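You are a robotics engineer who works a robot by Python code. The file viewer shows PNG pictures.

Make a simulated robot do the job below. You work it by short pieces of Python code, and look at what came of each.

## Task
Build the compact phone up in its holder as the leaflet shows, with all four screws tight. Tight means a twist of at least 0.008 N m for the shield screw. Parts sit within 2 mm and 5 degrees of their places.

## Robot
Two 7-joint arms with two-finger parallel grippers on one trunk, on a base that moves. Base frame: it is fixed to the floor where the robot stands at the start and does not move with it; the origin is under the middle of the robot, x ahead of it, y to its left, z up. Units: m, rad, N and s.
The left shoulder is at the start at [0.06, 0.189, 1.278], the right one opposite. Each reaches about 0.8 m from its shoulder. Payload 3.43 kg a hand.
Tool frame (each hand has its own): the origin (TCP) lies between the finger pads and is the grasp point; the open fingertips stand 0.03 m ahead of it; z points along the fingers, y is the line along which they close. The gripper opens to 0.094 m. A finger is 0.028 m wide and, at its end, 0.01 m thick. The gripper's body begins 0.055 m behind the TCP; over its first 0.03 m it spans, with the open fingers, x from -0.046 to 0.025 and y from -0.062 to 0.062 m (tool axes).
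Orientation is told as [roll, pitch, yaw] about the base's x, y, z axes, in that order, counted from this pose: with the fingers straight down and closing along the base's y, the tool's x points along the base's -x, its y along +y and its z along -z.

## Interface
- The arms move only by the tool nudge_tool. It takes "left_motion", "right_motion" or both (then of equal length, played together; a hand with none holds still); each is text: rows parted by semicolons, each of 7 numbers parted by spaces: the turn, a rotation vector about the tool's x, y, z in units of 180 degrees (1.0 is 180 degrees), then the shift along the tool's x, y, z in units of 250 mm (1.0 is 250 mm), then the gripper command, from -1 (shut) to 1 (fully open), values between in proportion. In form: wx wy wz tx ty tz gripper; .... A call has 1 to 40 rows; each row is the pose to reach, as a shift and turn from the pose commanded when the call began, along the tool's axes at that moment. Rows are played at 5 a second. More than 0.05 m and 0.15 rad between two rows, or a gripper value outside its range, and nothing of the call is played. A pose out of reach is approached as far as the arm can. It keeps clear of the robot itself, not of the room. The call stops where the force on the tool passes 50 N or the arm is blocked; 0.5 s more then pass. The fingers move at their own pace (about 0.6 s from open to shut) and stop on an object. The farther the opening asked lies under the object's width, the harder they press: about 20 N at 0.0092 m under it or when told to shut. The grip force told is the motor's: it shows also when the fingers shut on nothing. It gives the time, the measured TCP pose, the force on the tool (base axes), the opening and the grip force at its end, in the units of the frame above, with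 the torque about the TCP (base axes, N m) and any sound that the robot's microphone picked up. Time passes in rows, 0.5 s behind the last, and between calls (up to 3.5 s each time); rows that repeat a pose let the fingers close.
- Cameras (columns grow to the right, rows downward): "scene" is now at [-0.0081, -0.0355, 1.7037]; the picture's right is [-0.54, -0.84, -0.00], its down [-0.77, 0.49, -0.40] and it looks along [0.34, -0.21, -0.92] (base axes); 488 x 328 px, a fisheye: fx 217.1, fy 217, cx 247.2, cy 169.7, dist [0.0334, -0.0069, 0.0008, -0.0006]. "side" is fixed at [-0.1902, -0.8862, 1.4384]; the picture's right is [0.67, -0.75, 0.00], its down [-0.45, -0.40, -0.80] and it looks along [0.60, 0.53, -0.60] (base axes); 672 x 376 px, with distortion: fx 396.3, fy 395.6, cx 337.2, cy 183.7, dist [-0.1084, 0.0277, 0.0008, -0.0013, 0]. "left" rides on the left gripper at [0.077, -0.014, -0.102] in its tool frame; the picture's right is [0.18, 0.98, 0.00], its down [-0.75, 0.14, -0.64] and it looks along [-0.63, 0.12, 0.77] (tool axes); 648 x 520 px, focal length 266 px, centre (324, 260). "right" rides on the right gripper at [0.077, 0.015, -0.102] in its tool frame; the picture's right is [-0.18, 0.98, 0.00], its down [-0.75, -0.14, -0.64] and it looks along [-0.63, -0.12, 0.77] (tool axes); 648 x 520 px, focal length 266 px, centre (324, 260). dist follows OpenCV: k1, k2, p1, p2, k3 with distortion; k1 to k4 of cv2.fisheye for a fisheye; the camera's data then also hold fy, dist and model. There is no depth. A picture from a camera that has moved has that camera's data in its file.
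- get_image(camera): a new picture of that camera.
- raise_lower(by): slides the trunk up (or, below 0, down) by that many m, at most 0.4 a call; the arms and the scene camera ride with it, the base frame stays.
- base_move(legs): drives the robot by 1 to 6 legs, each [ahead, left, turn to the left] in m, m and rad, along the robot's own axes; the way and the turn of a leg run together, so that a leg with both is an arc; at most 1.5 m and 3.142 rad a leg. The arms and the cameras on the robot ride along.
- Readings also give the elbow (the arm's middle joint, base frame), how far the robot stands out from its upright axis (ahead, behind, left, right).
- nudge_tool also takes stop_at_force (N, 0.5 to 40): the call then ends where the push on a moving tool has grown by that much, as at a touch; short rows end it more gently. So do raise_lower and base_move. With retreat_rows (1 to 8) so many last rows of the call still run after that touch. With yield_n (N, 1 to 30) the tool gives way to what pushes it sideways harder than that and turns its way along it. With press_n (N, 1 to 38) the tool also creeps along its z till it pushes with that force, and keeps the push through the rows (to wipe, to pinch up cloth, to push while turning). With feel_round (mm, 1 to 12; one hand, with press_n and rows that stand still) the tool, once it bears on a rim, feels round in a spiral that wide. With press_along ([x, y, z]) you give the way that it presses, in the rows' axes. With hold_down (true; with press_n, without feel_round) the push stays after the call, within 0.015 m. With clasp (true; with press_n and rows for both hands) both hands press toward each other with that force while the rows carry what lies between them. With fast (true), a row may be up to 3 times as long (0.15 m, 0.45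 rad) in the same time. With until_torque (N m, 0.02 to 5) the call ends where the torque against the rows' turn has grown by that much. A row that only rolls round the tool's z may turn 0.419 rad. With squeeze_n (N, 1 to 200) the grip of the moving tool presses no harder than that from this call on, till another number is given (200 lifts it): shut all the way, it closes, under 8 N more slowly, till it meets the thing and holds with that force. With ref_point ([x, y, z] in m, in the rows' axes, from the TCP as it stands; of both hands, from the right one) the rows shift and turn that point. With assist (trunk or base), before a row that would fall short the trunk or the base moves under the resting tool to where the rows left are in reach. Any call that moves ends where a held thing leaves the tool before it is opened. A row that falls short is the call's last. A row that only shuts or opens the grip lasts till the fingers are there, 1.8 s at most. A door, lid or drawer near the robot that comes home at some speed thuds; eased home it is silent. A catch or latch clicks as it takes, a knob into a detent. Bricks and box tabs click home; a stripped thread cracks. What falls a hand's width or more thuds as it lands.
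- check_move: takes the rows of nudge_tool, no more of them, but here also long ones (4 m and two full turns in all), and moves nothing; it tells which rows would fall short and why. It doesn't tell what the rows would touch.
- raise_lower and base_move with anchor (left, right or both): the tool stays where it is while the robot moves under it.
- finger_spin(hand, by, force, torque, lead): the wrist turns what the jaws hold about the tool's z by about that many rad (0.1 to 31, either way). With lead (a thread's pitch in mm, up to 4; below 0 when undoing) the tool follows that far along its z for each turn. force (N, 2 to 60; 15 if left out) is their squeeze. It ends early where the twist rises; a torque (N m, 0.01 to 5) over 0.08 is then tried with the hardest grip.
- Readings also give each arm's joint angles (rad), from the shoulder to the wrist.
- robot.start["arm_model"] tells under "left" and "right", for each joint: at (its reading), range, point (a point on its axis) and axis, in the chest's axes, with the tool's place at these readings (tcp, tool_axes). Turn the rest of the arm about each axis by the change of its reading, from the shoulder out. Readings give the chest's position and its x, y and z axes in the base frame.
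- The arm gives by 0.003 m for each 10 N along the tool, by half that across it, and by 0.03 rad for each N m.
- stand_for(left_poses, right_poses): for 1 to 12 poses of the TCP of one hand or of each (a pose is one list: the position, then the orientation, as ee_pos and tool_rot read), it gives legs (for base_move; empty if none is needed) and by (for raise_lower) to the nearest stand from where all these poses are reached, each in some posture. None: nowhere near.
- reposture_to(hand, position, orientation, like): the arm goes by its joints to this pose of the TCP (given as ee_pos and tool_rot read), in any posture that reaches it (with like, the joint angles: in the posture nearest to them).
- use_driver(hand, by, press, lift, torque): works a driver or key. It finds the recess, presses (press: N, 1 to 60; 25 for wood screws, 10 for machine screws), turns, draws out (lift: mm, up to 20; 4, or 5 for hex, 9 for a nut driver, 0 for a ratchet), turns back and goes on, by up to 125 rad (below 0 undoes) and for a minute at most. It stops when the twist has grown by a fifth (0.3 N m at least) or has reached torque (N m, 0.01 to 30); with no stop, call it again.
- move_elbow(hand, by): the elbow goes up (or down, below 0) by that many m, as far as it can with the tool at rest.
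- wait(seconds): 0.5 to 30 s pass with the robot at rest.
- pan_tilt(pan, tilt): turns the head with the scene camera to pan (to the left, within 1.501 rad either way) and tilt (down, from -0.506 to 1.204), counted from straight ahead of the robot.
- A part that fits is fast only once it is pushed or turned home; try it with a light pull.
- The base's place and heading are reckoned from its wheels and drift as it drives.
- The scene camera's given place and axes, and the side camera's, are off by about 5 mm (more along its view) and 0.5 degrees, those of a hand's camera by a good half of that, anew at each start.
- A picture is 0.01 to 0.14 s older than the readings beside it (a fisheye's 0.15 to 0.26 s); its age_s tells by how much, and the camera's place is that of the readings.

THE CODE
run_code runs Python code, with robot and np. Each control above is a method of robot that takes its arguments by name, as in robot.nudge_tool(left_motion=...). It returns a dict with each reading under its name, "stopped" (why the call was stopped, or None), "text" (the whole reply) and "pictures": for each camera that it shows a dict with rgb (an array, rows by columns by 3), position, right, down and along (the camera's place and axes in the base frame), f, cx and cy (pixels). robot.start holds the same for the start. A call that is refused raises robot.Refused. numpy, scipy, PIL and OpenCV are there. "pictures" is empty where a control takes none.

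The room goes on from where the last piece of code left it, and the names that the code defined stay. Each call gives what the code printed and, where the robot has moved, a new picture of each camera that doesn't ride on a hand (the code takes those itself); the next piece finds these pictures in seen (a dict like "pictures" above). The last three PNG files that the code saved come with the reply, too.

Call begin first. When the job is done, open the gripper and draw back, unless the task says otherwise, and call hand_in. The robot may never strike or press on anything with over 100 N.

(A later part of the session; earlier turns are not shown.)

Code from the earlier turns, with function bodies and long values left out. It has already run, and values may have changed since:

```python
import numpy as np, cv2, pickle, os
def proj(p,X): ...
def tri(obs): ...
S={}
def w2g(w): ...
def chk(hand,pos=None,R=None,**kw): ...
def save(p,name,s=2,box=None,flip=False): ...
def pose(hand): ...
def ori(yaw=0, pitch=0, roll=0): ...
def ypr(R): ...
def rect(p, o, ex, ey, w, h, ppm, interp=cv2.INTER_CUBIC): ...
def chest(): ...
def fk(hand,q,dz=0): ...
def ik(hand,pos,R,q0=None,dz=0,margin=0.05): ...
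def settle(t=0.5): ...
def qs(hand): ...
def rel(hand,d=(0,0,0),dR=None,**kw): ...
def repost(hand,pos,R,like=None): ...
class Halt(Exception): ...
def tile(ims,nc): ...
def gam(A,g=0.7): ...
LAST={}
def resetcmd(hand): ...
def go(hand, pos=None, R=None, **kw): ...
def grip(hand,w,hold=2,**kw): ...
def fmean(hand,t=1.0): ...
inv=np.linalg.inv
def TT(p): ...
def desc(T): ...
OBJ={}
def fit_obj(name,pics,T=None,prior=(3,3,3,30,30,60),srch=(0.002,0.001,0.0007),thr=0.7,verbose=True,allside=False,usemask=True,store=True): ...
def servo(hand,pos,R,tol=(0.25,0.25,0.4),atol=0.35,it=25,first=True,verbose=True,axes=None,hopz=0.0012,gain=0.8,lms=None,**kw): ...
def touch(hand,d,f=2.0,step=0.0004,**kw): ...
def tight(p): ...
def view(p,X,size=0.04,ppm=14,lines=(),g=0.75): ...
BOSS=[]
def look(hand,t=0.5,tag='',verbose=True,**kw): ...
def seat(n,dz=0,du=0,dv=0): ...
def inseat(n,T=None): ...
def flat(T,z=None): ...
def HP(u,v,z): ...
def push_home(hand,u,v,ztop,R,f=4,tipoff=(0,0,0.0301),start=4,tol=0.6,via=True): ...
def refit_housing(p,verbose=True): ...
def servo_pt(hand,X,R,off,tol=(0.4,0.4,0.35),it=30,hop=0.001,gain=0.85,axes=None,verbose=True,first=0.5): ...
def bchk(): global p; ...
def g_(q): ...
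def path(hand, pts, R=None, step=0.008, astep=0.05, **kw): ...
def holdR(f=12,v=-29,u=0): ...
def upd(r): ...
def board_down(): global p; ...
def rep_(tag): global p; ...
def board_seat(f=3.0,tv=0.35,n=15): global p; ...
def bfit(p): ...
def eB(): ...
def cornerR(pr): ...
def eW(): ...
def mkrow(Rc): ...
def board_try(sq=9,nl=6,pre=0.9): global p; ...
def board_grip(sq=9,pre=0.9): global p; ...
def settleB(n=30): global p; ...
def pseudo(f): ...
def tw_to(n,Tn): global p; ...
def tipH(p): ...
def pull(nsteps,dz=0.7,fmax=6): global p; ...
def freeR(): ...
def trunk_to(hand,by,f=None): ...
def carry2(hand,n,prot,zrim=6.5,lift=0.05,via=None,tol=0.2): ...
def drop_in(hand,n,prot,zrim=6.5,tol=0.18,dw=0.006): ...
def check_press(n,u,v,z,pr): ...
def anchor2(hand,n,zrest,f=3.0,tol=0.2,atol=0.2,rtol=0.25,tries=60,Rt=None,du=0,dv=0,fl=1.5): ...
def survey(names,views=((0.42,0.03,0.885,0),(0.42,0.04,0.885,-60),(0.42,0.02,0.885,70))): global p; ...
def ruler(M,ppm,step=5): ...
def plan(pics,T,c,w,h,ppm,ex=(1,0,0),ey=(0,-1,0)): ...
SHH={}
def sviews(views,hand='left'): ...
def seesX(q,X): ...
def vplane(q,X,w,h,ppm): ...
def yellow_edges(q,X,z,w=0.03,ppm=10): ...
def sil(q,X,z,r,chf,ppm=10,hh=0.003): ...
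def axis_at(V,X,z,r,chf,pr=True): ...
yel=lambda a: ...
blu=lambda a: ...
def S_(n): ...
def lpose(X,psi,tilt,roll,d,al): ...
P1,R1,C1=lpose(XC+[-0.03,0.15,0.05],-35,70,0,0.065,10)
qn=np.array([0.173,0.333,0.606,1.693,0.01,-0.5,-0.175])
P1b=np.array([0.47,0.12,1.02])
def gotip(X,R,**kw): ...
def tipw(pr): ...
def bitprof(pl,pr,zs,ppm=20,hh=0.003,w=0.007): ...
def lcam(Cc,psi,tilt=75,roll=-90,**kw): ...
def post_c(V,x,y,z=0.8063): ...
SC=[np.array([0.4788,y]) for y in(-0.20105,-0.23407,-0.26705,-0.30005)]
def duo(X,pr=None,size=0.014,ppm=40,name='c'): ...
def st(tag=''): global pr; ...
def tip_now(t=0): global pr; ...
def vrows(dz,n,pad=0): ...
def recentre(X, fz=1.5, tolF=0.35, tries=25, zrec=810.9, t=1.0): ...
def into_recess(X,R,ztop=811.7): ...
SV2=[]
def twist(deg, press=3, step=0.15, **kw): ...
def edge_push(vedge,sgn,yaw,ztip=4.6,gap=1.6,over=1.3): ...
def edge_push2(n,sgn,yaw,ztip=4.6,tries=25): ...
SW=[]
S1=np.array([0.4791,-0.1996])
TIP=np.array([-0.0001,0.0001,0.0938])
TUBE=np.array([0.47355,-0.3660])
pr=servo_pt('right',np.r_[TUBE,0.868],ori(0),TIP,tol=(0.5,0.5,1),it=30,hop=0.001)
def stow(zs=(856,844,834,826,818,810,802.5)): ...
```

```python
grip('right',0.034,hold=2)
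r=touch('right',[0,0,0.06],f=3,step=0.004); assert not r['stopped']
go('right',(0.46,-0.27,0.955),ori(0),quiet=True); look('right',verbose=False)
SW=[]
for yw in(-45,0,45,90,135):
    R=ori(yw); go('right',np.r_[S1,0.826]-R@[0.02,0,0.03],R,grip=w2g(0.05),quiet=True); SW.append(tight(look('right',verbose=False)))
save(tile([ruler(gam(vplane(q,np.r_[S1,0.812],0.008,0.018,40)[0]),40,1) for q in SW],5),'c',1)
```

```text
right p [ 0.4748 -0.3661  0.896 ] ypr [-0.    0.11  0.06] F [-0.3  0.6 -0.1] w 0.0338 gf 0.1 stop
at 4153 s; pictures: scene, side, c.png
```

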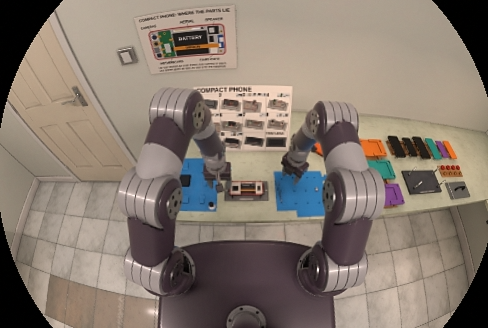

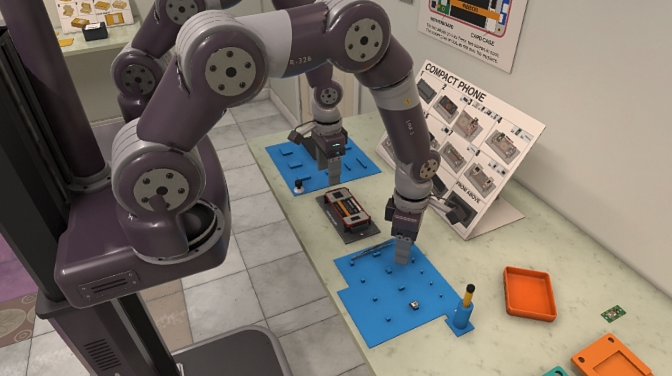

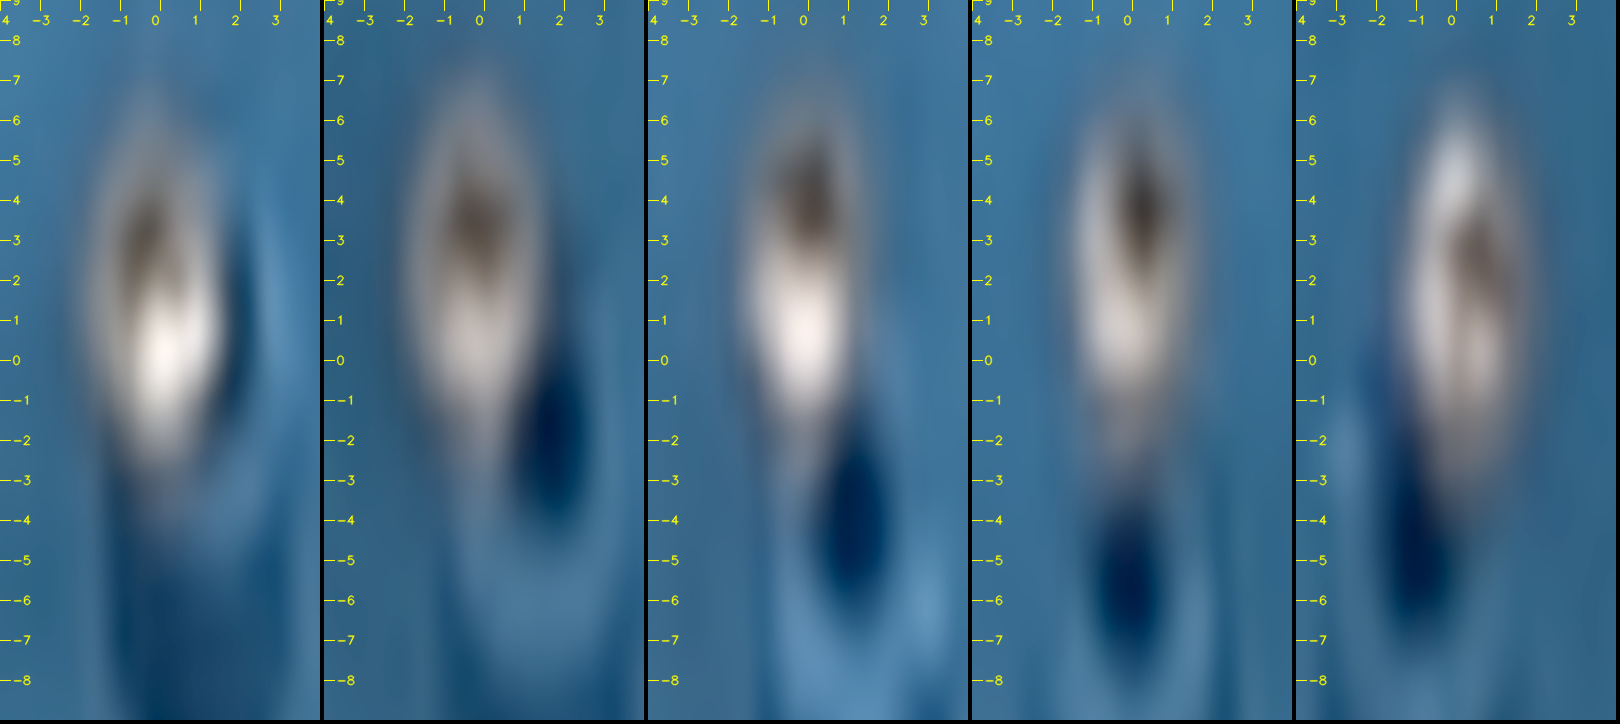

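```python
def vp2uv(q,X,a,b):
    X=np.asarray(X,float); d=X-q['position']; d[2]=0; d/=np.linalg.norm(d); ex=np.array([d[1],-d[0],0]); return proj(q,X+ex*a/1e3+np.array([0,0,b/1e3]))
obs=[(q,vp2uv(q,np.r_[S1,0.812],*ab)) for q,ab in zip(SW,[(-0.35,2.6),(-0.15,3.3),(0.05,3.8),(0.25,3.7),(0.55,2.7)])]
obs+=[(q,vp2uv(q,np.r_[SC[0]+[0,0.0017],0.811],*ab)) for q,ab in zip(SV2,[(-0.15,4.25),(-0.2,4.5),(0.1,4.2),(0.3,4.5)])]
X,res=tri(obs); print(np.round(X*1e3,2),res)
save(tile([ruler(gam(plan([q],np.eye(4),X*1e3-[0,0,0.7],7,7,45,ex=(0,-1,0),ey=(-1,0,0))),45,1) for q in SW+SV2],5),'c',1)
```

```text
[ 479.38 -199.5   814.78] [array([-0.1,  0.2]), array([0. , 0.1]), array([ 0. , -0.2]), array([ 0. , -0.4]), array([0.5, 0. ]), array([-0.2,  0.6]), array([-0.1,  0.5]), array([-0.5,  0. ]), array([-0.6,  0.6])]
at 4153 s; pictures: c.png
```

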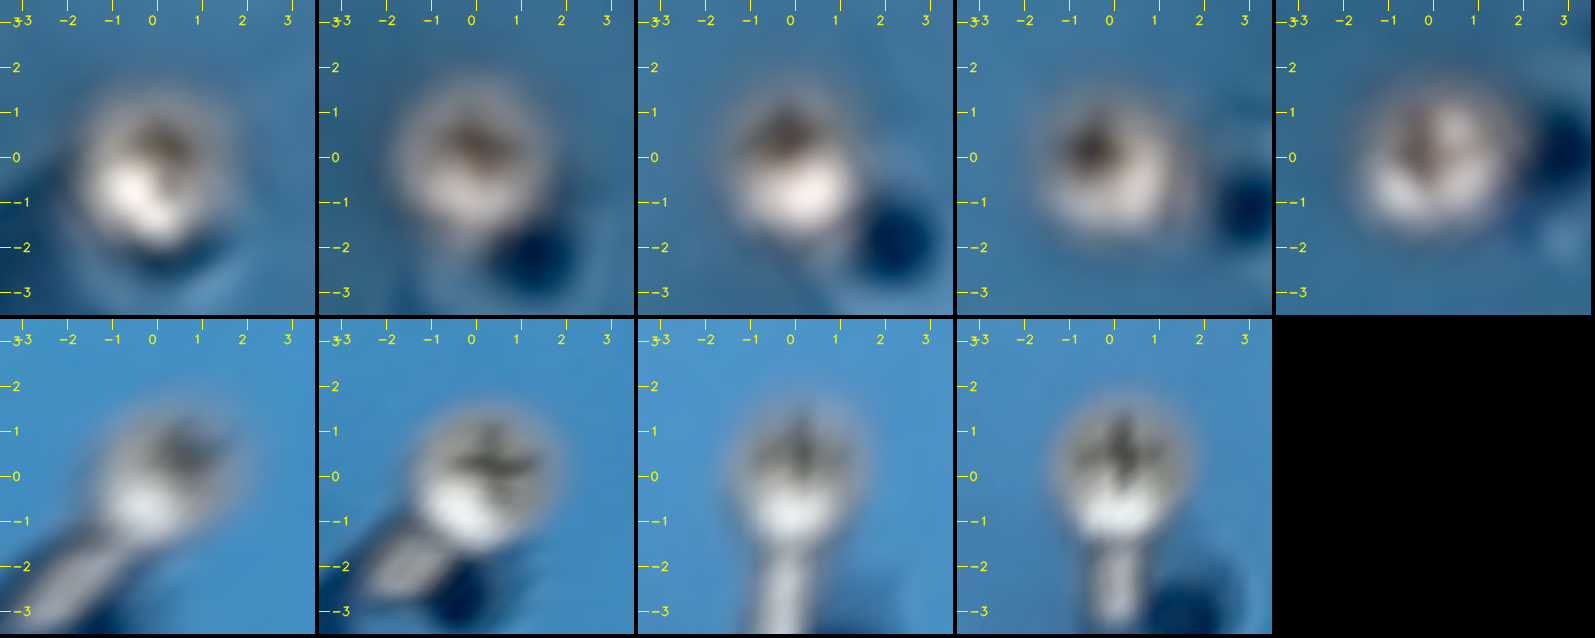

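```python
S1=np.array([0.47938,-0.19953]); R90=ori(90); GP=np.array([0.0112,0,0.0301])
go('right',np.r_[S1,0.826]-R90@GP,R90,grip=w2g(0.008),quiet=True,hold=2)
pr=servo('right',np.r_[S1,0.8185]-R90@GP,R90,tol=(0.5,0.5,0.6),atol=0.3)
go('right',np.r_[S1,0.8135]-R90@GP,R90,step=0.001,quiet=True)
pr=servo_pt('right',np.r_[S1,0.8130],R90,GP,tol=(0.15,0.45,0.25),it=80,hop=0.0008)
print(S['right_gripper_width'],ypr(pr['tcpv'][1]))
save(view(pr,np.r_[S1,0.8135],0.02,36),'c',1)
```

```text
servo right it 2 ok err mm [-0.25 -0.27 -0.15] deg [ 0.03  0.13 -0.1 ] sd [0.04 0.05 0.03] id 2743 F [-0.1 -0.7 -1.1]
  servo_pt it 7 ok err [ 0.06  0.14 -0.04] F [ 0.4  0.3 -0.8]
0.0083 [89.93  0.03  0.18]
at 4165 s; pictures: scene, side, c.png
```

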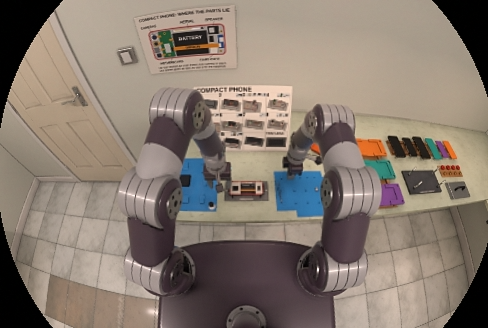

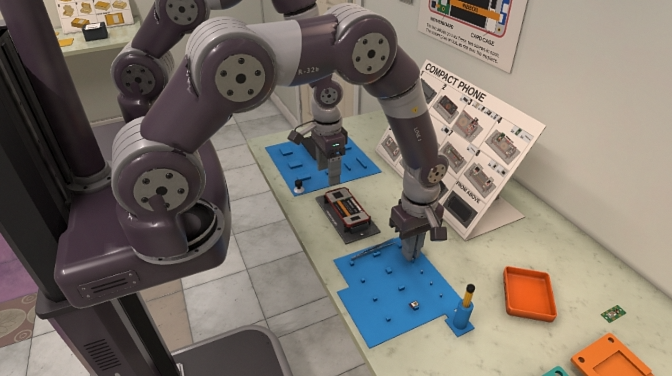

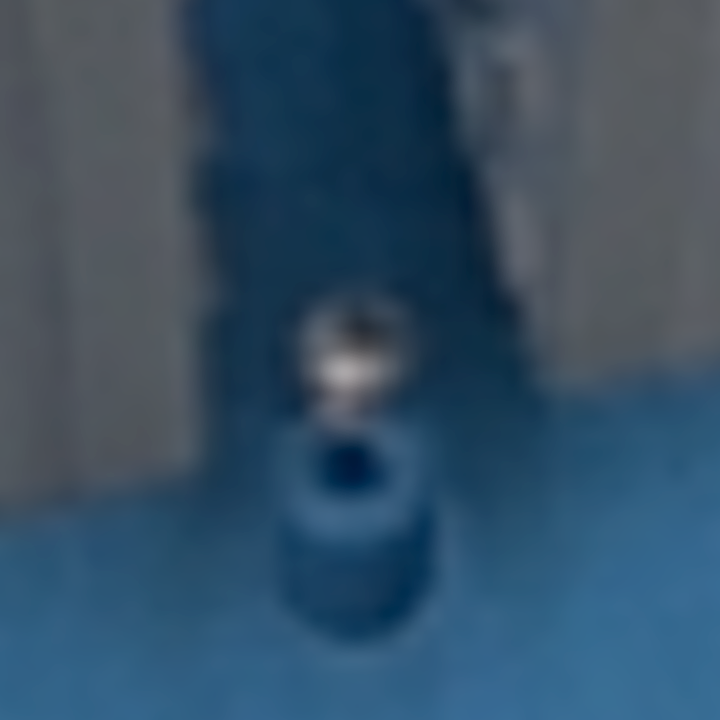

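```python
def gpw(pr,off=None): return (TT(pr)@np.r_[GP if off is None else off,1])[:3]
p0=pr
grip('right',0,hold=5,squeeze_n=6); pr=look('right',verbose=False); print(np.round((gpw(pr)-np.r_[S1,0.813])*1e3,2))
A=view(pr,np.r_[S1,0.8135],0.016,40)
trunk_to('right',0.012); pr=look('right',verbose=False); print(S['right_gripper_width'],S['right_gripper_force'])
save(np.hstack([A,view(pr,gpw(pr),0.016,40)]),'c',1)
```

```text
right p [ 0.4794 -0.1878  0.8438] ypr [90.24 -0.06  0.4 ] F [ 0.1  0.1 -0.1] w 0.0025 gf 6.7 stop 
[-0.24  0.37 -0.42]
0.0025 7.0
at 4168 s; pictures: scene, side, c.png
```

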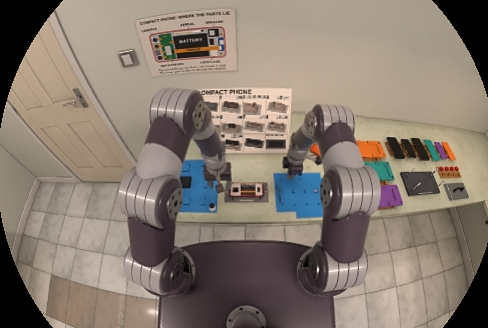

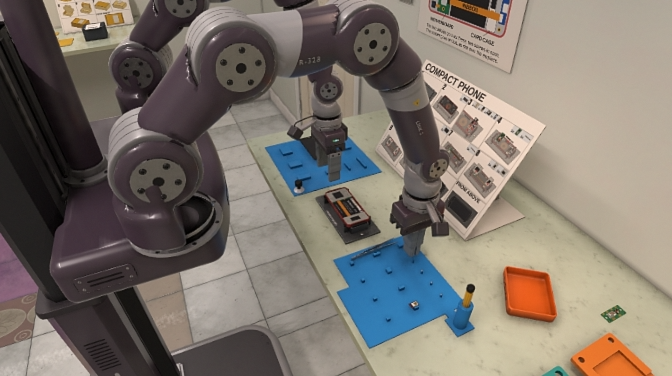

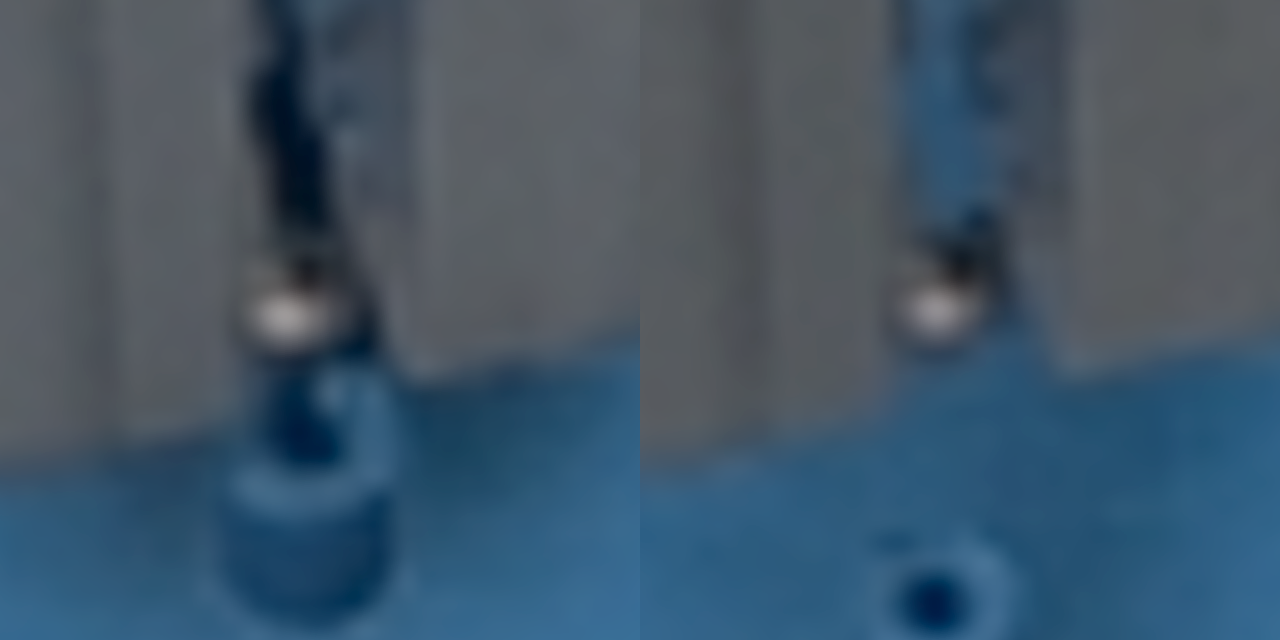

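```python
def gopt(X,R,off=None,**kw): return go('right',np.asarray(X)-R@(GP if off is None else off),R,**kw)
gopt((0.47,-0.22,0.86),R90,step=0.015,quiet=True); gopt((0.42,-0.30,0.91),R90,step=0.02,quiet=True)
def left_tilted():
    go('left',(0.42,0.22,0.99),ori(0),grip=-1,quiet=True); settle(0.5)
    q1=ik('left',P1b,R1,qn)[0]; q0=qs('left')
    zmin=min(fk('left',q0+(q1-q0)*t)[0][2] for t in np.linspace(0,1,9)); assert zmin>0.93,zmin
    repost('left',P1b,R1,like=q1)
    return lcam((0.38,-0.02,0.98),-30,step=0.02)
left_tilted()
pl=lcam((0.40,-0.12,0.935),-40,tilt=80,step=0.02); pl=lcam((0.405,-0.15,0.915),-45,tilt=80,step=0.01)
def closept(d=0.068,al=8,dz=-0.004):
    pl=LAST['left']; l=TT(pl)[:3,:3]@np.array([-np.sin(np.radians(al)),0,np.cos(np.radians(al))]); l[2]=0; l/=np.linalg.norm(l)
    return pl['position']+d*l+[0,0,dz], np.degrees(np.arctan2(l[1],l[0]))
XCU,hd=closept(); print(XCU,hd,qs('left'),chest()[0])
```

```text
left p [0.4704 0.1211 1.0183] ypr [-35.24  69.73   0.06] F [-0.8 -0.  -0.7] w 0.0 gf 0.0 stop 
[ 0.4642 -0.189   0.9072] -37.05191992151281 [-0.572  1.154  0.492  1.3   -0.225 -1.206  1.611] [-0.0003  0.0001  1.1579]
at 4184 s; pictures: scene, side
```

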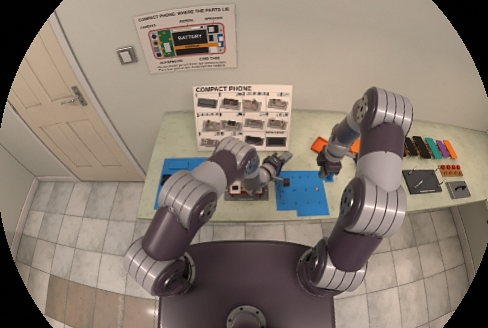

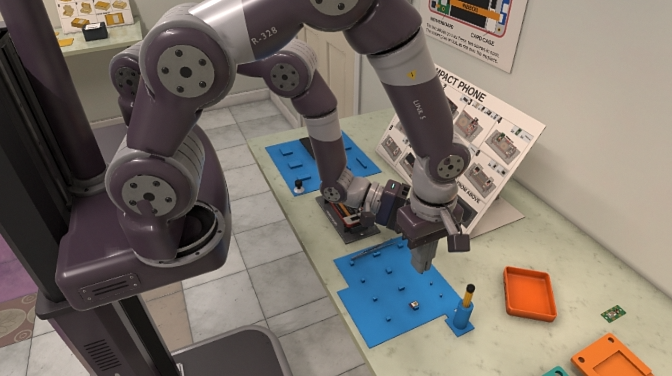

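```python
def closeup(yaws=(53,8,-37),name='c'):
    XCU,hd=closept(dz=0.003); out=[]
    for i,yw in enumerate(yaws):
        R=ori(yw)
        if i==0:
            gopt(XCU+[0,-0.05,0],R,step=0.02,quiet=True); gopt(XCU,R,step=0.005,stop_at_force=3,quiet=True)
        else: gopt(XCU,R,quiet=True,stop_at_force=4)
        pr=look('right',verbose=False); pl=look('left',0,verbose=False); out.append((pr,pl))
    save(tile([ruler(gam(vplane(pl,gpw(pr),0.012,0.012,48)[0],0.6),48,1) for pr,pl in out],3),name,1)
    print([np.round(pr['sd']*1e3,2) for pr,pl in out],np.round(pl['sd']*1e3,2))
    return out
CU=closeup()
```

```text
[array([0.1 , 0.09, 0.06]), array([0.1 , 0.11, 0.09]), array([0.13, 0.14, 0.07])] [0.09 0.08 0.08]
at 4194 s; pictures: scene, side, c.png
```

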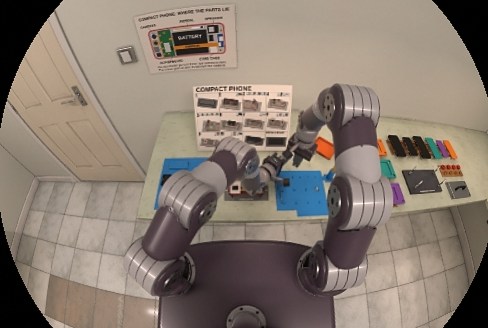

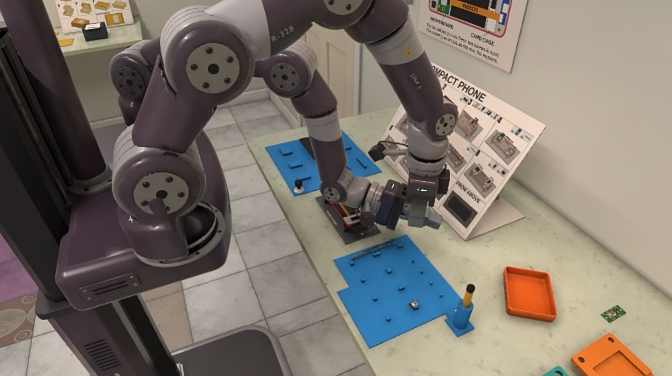

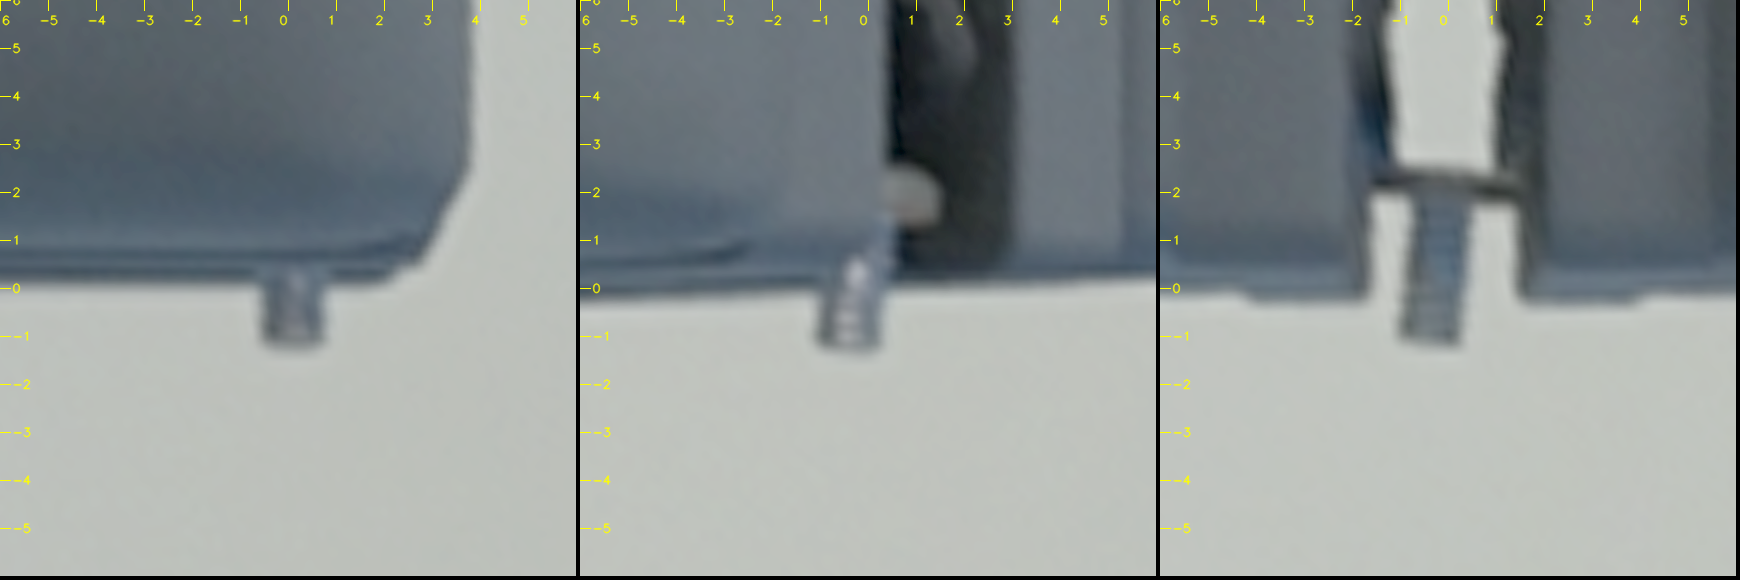

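```python
ims=[ruler(gam(vplane(pl,gpw(pr)+[0,0,0.001],0.006,0.006,90)[0],0.5),90,1) for pr,pl in CU[1:]]
pl=CU[0][1]
for i in(0,1):
    ims.append(ruler(gam(vplane(CU[2][1],np.r_[SC[i],0.811],0.006,0.006,90)[0],0.7),90,1))
save(tile(ims,2),'c',1)
```

```text
at 4194 s; pictures: c.png
```

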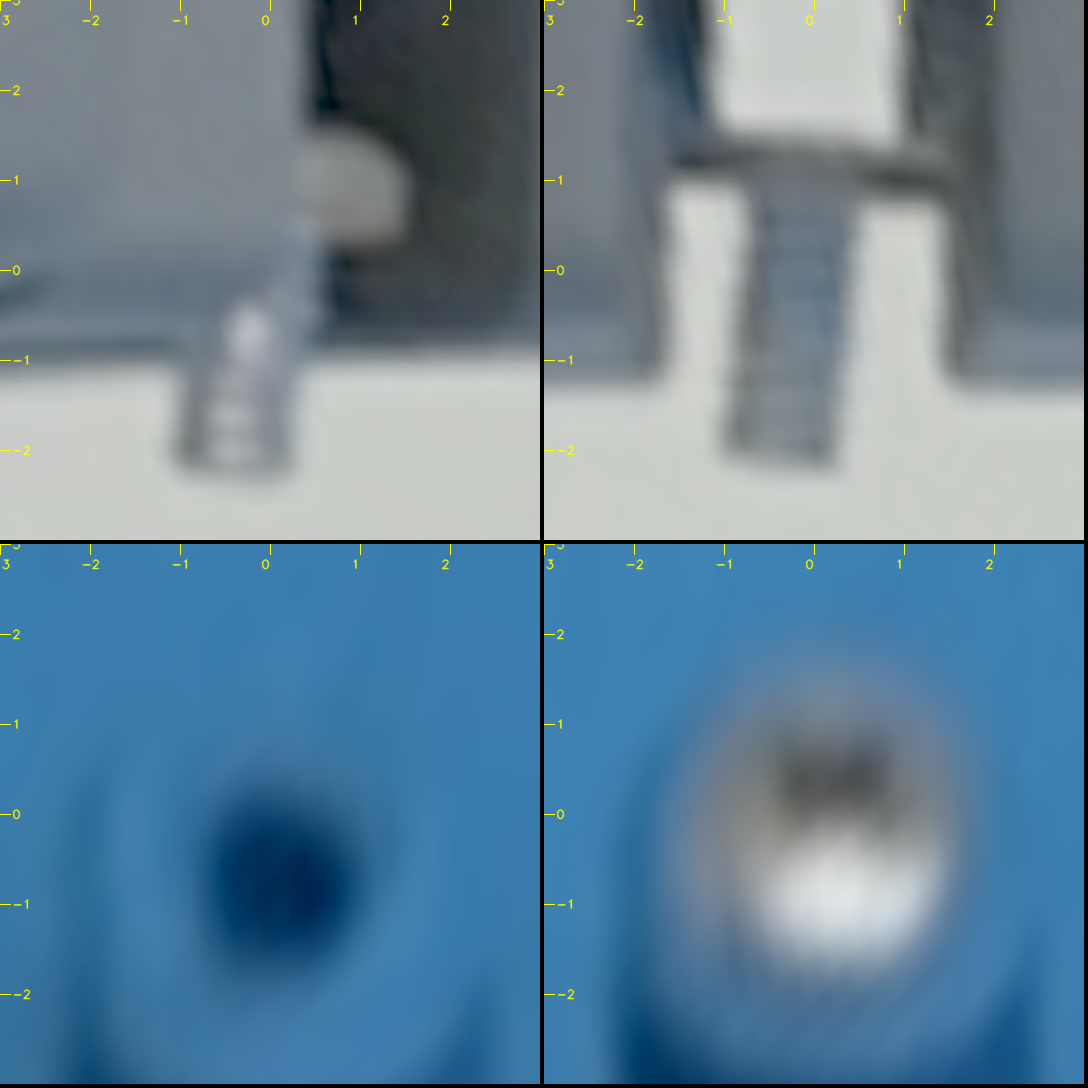

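```python
SE=GP+np.array([0.00015,0.00033,0.0012])
gopt(gpw(LAST['right'])+[0,-0.07,0],ori(0),step=0.015,quiet=True)
lcam((0.39,-0.08,0.96),-40,tilt=80,step=0.02); lcam((0.36,0.22,0.98),-15,tilt=75,step=0.03)
R0=ori(0)
def holew(n,k):
    c=SHH[n]['x'][:2]*1e3; h=SHH[n]['h'][k]; return (OBJ[n]['T']@np.r_[(h[:2]-c)/1e3,0.00035,1])[:3]
HN={n:inv(OBJ['housing']['T'])@OBJ[n]['T'] for n in('shieldL','shieldS')}
def refit2(p,n,verbose=False):
    refit_housing(p,False); Th=OBJ['housing']['T']
    T=fit_obj(n,tight(p),Th@HN[n],prior=(.5,.5,.02,1,1,5),verbose=False,srch=(0.001,0.0007))
    if T is not None: HN[n]=inv(Th)@T
    if verbose: print('  housing',desc(Th),OBJ['housing']['n'],'|',n,inseat(n),OBJ[n]['n'])
X=holew('shieldL',1); print(X,HP(*BOSS[1],5.35))
t=chk('right',X+[0,0,0.03]-R0@SE,R0); print(t)
gopt((0.42,-0.10,0.88),R0,off=SE,quiet=True); gopt(X+[0,0,0.02],R0,off=SE,quiet=True)
pr=servo('right',X+[0,0,0.006]-R0@SE,R0,tol=(0.5,0.5,0.7),atol=0.25); refit2(pr,'shieldL',True)
save(np.hstack([view(pr,X,0.08,9),view(pr,X,0.02,36)]),'c',1)
```

```text
localize: weak fix [0.38 0.15 0.3 ]
[0.3972 0.0354 0.8313] [0.3974 0.0355 0.8311]
every row is in reach
  servo right it 3 ok err mm [-0.16  0.25  0.63] deg [ 0.2  -0.17  0.  ] sd [0.04 0.04 0.05] id 2768 F [ 0.4 -0.  -0.1]
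  housing xyz [419.08  -1.08 825.8 ] rx 0.00 ry 0.00 yaw -0.09 19 | shieldL xyz [-0.26 -0.02  4.91] rx -1.51 ry 0.00 yaw 0.01 6
at 4208 s; pictures: scene, side, c.png
```

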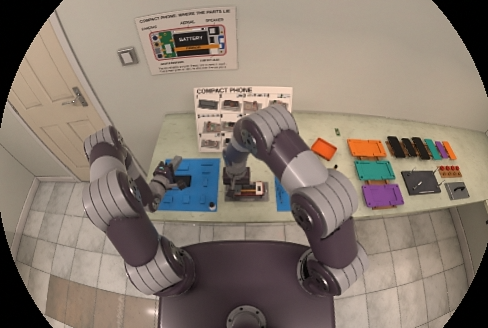

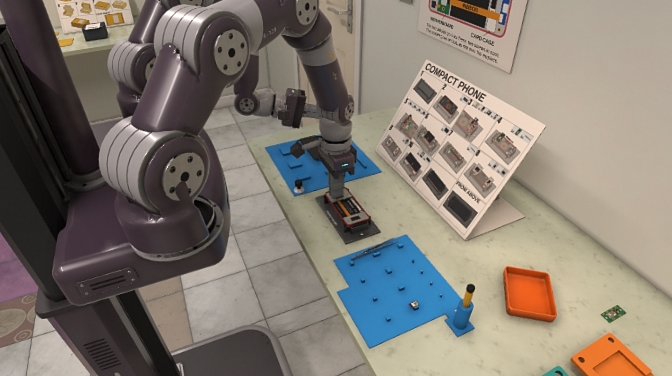

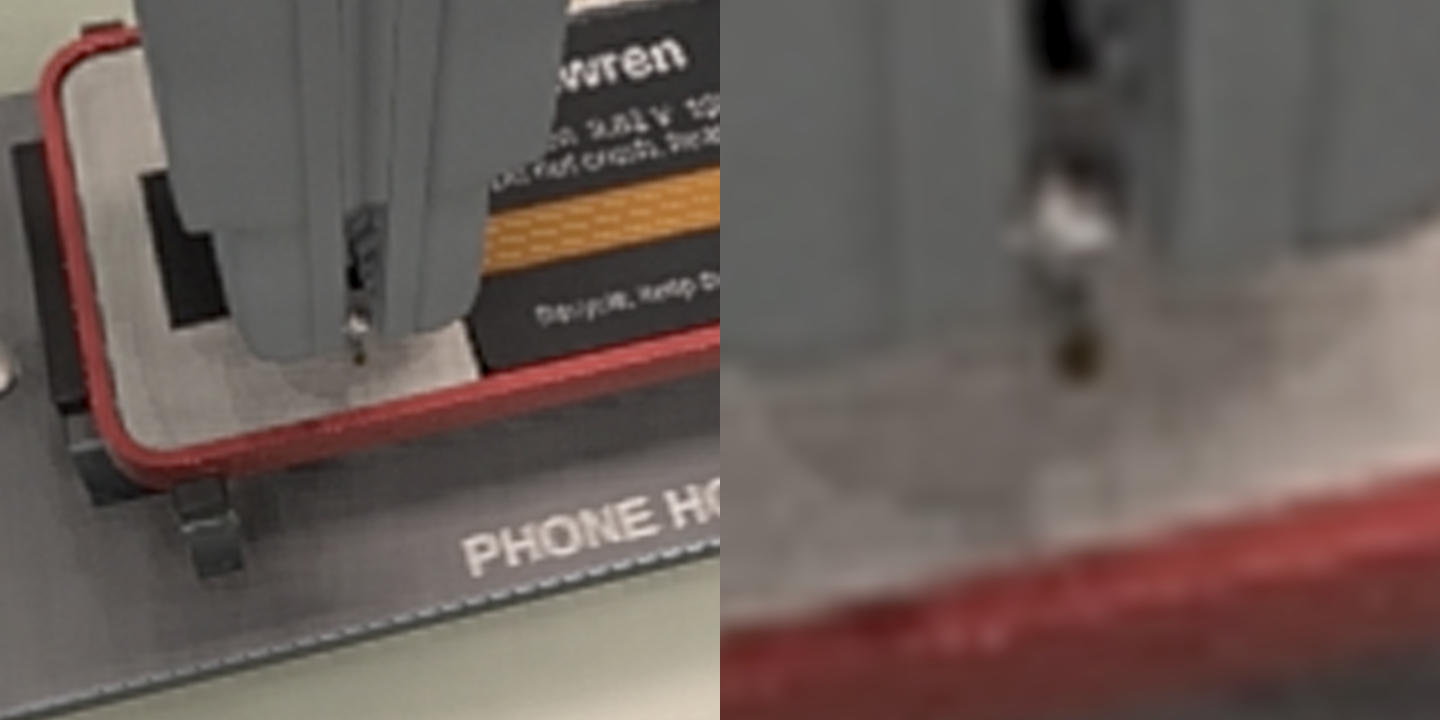

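```python
def spot(p,X,r=0.0016,ppm=20):
    A=rect(p,np.asarray(X,float),np.array([1.,0,0]),np.array([0,1.,0]),2*r+0.002,2*r+0.002,ppm).astype(float).sum(2); N=A.shape[0]; g=(np.arange(N)-(N-1)/2)/ppm
    xx,yy=np.meshgrid(g,g); m=np.hypot(xx,yy)<r*1e3; A=cv2.GaussianBlur(A,(0,0),2); bg=np.median(A[~m]); d=np.clip(bg-A,0,None)*m; d=np.clip(d-0.5*d.max(),0,None)
    return np.asarray(X)+np.array([(d*xx).sum(),(d*yy).sum(),0])/d.sum()/1e3
XH=spot(pr,X); print(np.round((XH-X)*1e3,2))
def se_state(XH,tag='',t=0.6):
    global pr
    F=fmean('right',t); pr=look('right',0,verbose=False); e=(gpw(pr,SE)-XH)*1e3; print(tag,'end',np.round(e,2),'F',np.round(F,2),'w',S['right_gripper_width']); return e,F
def try_in(XH,R,hover=0.9,tol=0.13,depth=0.7):
    global pr
    pr=servo_pt('right',XH+[0,0,hover/1e3],R,SE,tol=(tol,tol,0.45),it=120,hop=0.0006,first=0)
    e=(gpw(pr,SE)-XH)*1e3
    trunk_to('right',-(e[2]+depth)/1e3); return se_state(XH,'down')
gopt(XH+[0,0,0.002],R0,off=SE,step=0.001,quiet=True)
e,F=try_in(XH,R0)
save(view(pr,XH,0.02,36),'c',1)
```

```text
[ 0.27 -0.01  0.  ]
  servo_pt it 3 ok err [-0.07  0.06  0.37] F [0.3 0.  0.1]
  >> heard: snap
down end [-0.02 -0.04 -1.09] F [ 0.38 -0.13  0.06] w 0.0027
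at 4212 s; pictures: scene, side, c.png
```

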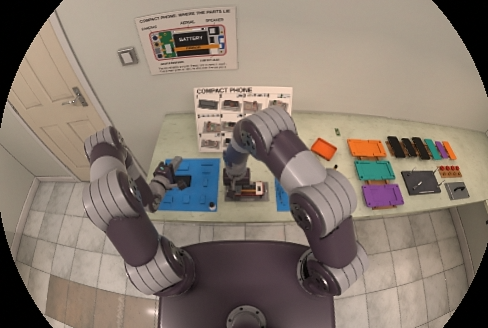

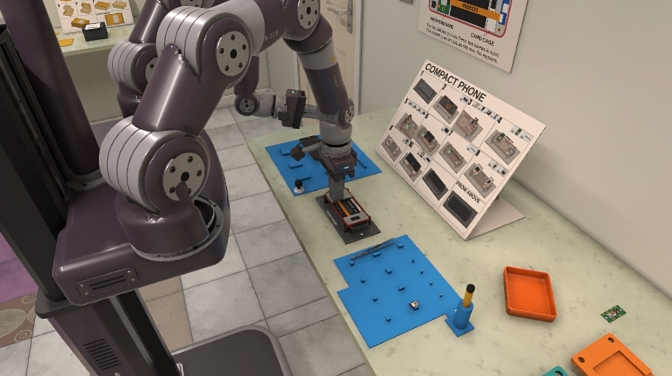

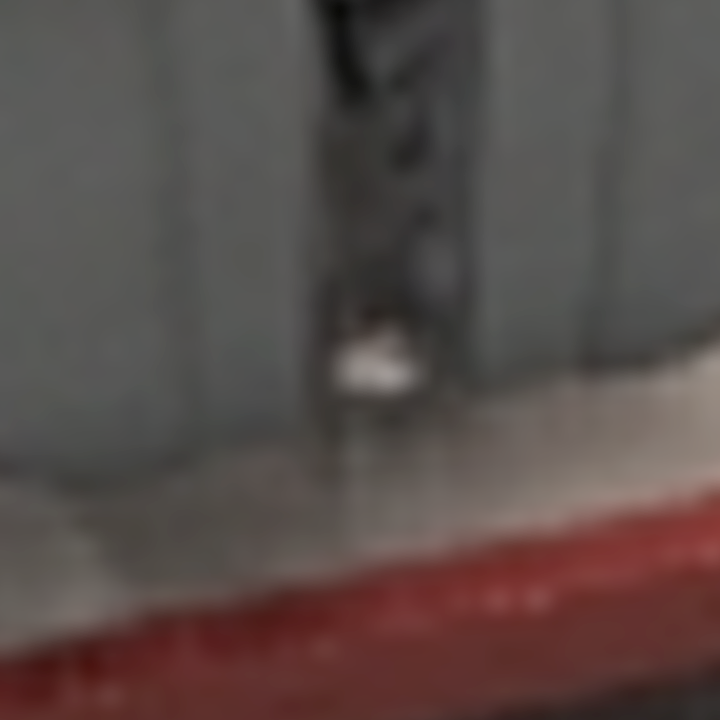

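```python
grip('right',0.008,hold=1); pr=look('right',verbose=False); A=view(pr,XH,0.016,36)
trunk_to('right',0.014); grip('right',0.05,hold=1); pr=look('right',verbose=False); refit2(pr,'shieldL',True)
save(np.hstack([A,view(pr,XH,0.016,36)]),'c',1)
```

```text
right p [0.4092 0.0341 0.8611] ypr [0.06 0.11 0.17] F [0.1 0.2 0. ] w 0.0071 gf 0.1 stop 
right p [0.4079 0.0352 0.8759] ypr [-0.06 -0.06  0.  ] F [-0.4  0.2  0.5] w 0.0499 gf 0.0 stop 
  housing xyz [418.76  -1.52 825.8 ] rx 0.00 ry 0.00 yaw -0.04 8 | shieldL xyz [-0.06  0.1   4.91] rx -1.50 ry -0.00 yaw -0.40 16
at 4216 s; pictures: scene, side, c.png
```

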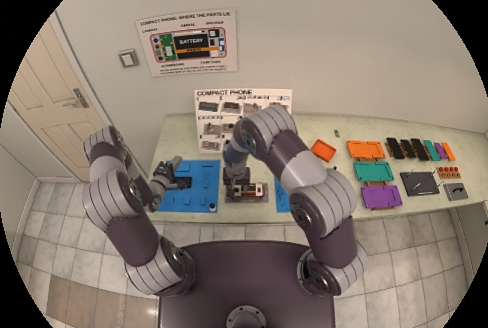

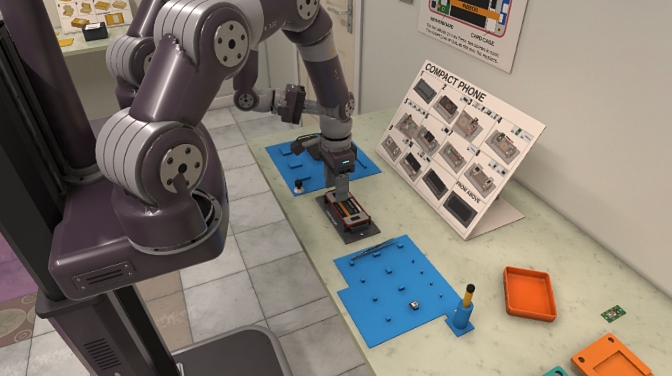

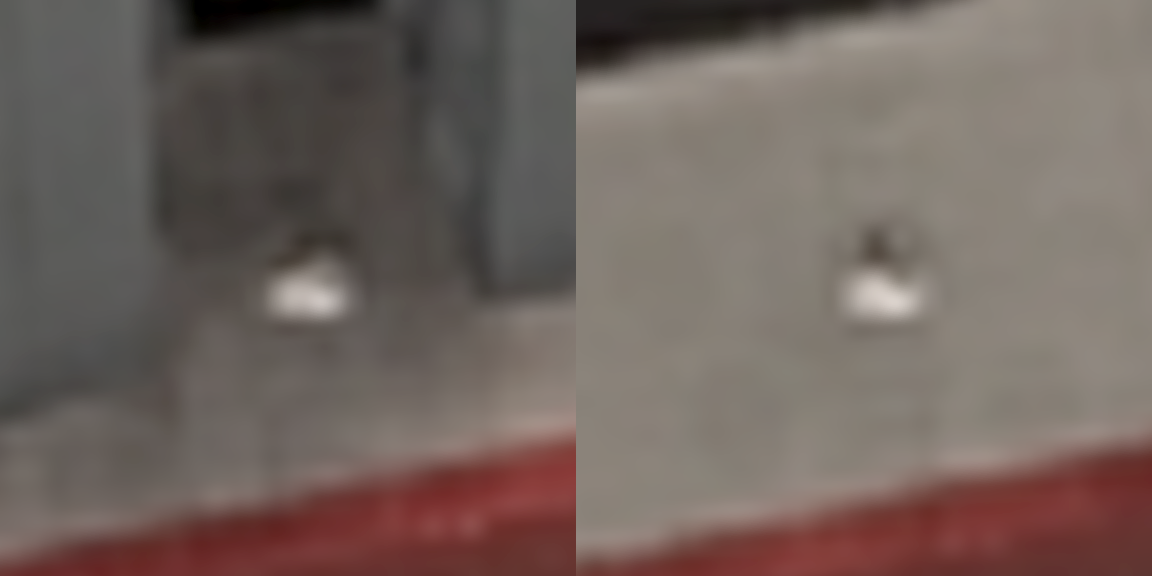

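```python
grip('right',0.07,hold=0)
V=[]
for yw in(-50,0,60,120):
    R=ori(yw); go('right',XH+[0,0,0.012]-R@[0.03,0,0.03],R,quiet=True); V.append(tight(look('right',verbose=False)))
T=fit_obj('housing',V,prior=(.6,.6,.02,.3,.3,5),verbose=True,srch=(0.0012,0.0007)); OBJ['housing']['T']=flat(T,0.8258)
n='shieldL'; fit_obj(n,V,seat(n,5.0),prior=(1,1,1,40,40,20),allside=True); print(inseat(n))
Xb=HP(*BOSS[1],7.5)
save(tile([ruler(gam(plan([q],OBJ['housing']['T'],(*BOSS[1],7.5),9,9,45,ex=(0,-1,0),ey=(-1,0,0)),1.0),45,1) for q in V],4),'c',1)
print([np.round(q['position']-Xb,3) for q in V])
```

```text
right p [0.4078 0.0352 0.876 ] ypr [ 0.11 -0.11  0.  ] F [ 0.1 -0.1  0.4] w 0.0702 gf 0.0 stop 
  obj housing xyz [418.72  -1.51 825.82] rx -0.00 ry 0.00 yaw 0.15 | n 89 pat 39 res 0.3 sd [0.01 0.01 0.02 0.3  0.3  0.62]
  obj shieldL xyz [418.57  42.5  830.97] rx 0.55 ry -0.33 yaw -0.21 | n 72 pat 20 res 0.8 sd [0.02 0.02 0.05 4.26 3.4  1.24]
xyz [-0.01  0.06  5.17] rx 0.55 ry -0.33 yaw -0.36
[array([-0.018,  0.048,  0.142]), array([-0.048,  0.02 ,  0.143]), array([-0.038, -0.034,  0.143]), array([ 0.01 , -0.05 ,  0.143])]
at 4228 s; pictures: scene, side, c.png
```

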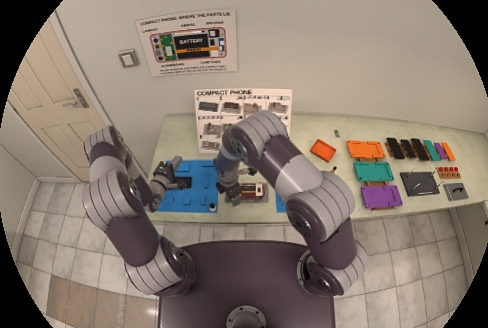

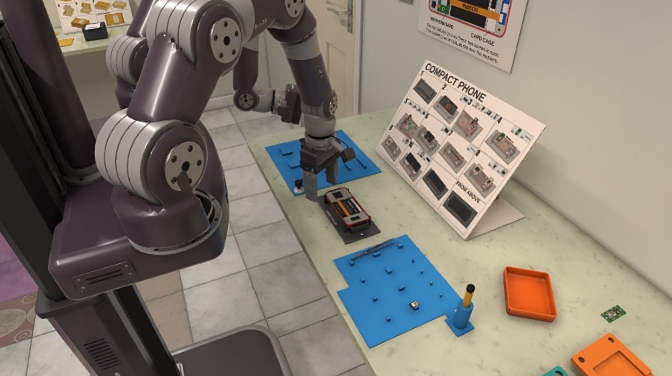

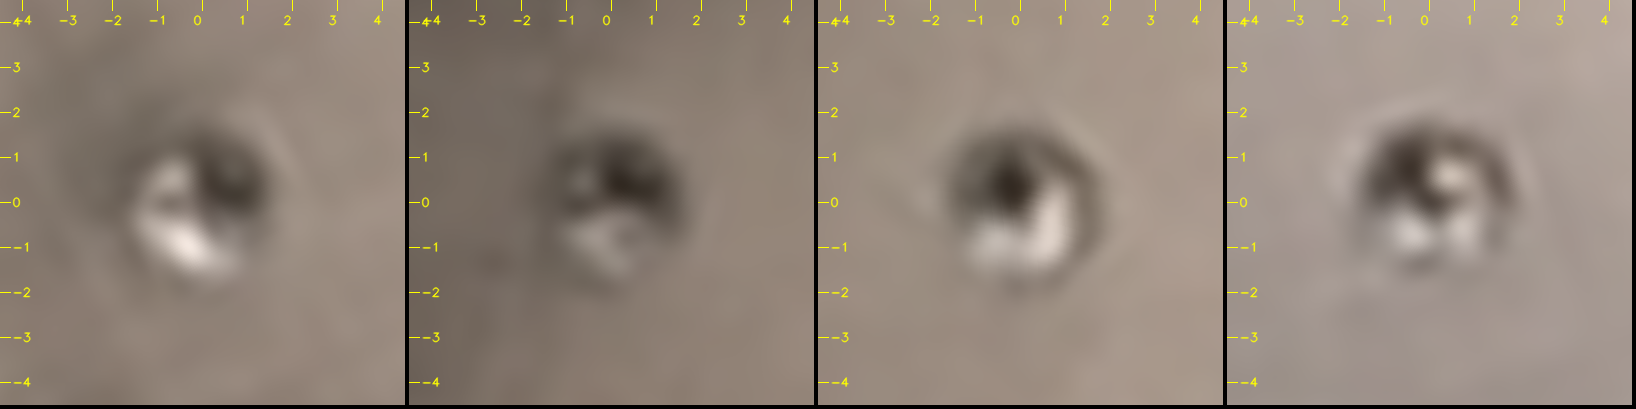

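```python
HN['shieldL']=inv(OBJ['housing']['T'])@OBJ['shieldL']['T']
go('right',HP(0,0,30)-ori(60)@[0,0,0.0301],ori(60),grip=-1,quiet=True); look('right',verbose=False)
go('right',HP(-2,-51.5,20)-ori(0)@[0,0,0.0301],ori(0),grip=-1,quiet=True); look('right',verbose=False)
s=push_home('right',-2,-51.5,5.5,ori(0),f=3.5,tol=0.4)
grip('right',0.08,hold=0)
V=[]
for yw in(0,-60,60):
    R=ori(yw); go('right',HP(0,-50,18)-R@[0.02,0,0.03],R,quiet=True); V.append(tight(look('right',verbose=False)))
T=fit_obj('housing',V,prior=(.6,.6,.02,.3,.3,5),verbose=True,srch=(0.0012,0.0007)); OBJ['housing']['T']=flat(T,0.8258)
n='shieldS'; fit_obj(n,V,seat(n,5.0),prior=(1,1,1,40,40,20),allside=True); print(inseat(n)); HN[n]=inv(OBJ['housing']['T'])@OBJ[n]['T']
save(tile([view(q,HP(0,-50,5),0.07,9) for q in V],3),'c',1)
```

```text
>> heard: snap
right p [ 0.416  -0.0532  0.8615] ypr [0.   0.06 0.34] F [0.9 1.  0.2] w 0.0001 gf 10.0 stop stopped in row 10 (right hand): the force on the tool change
  touch: snap True tip [ -3.39 -51.58   5.79]
  press: snap False F [0.1 0.5 2.6] tip [ -3.38 -51.81   5.53]
right p [ 0.4156 -0.054   0.8783] ypr [ 0.11  0.17 -0.06] F [-0.4 -0.7  0.5] w 0.0797 gf 0.1 stop 
  obj housing xyz [418.64  -1.47 825.81] rx -0.00 ry 0.00 yaw 0.10 | n 66 pat 29 res 0.4 sd [0.02 0.01 0.02 0.3  0.3  0.8 ]
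  obj shieldS xyz [418.68 -51.91 830.96] rx -0.06 ry -0.36 yaw -0.10 | n 60 pat 18 res 0.8 sd [0.02 0.02 0.06 7.94 3.71 1.44]
xyz [ 0.03 -0.    5.16] rx -0.06 ry -0.36 yaw -0.20
at 4255 s; pictures: scene, side, c.png
```

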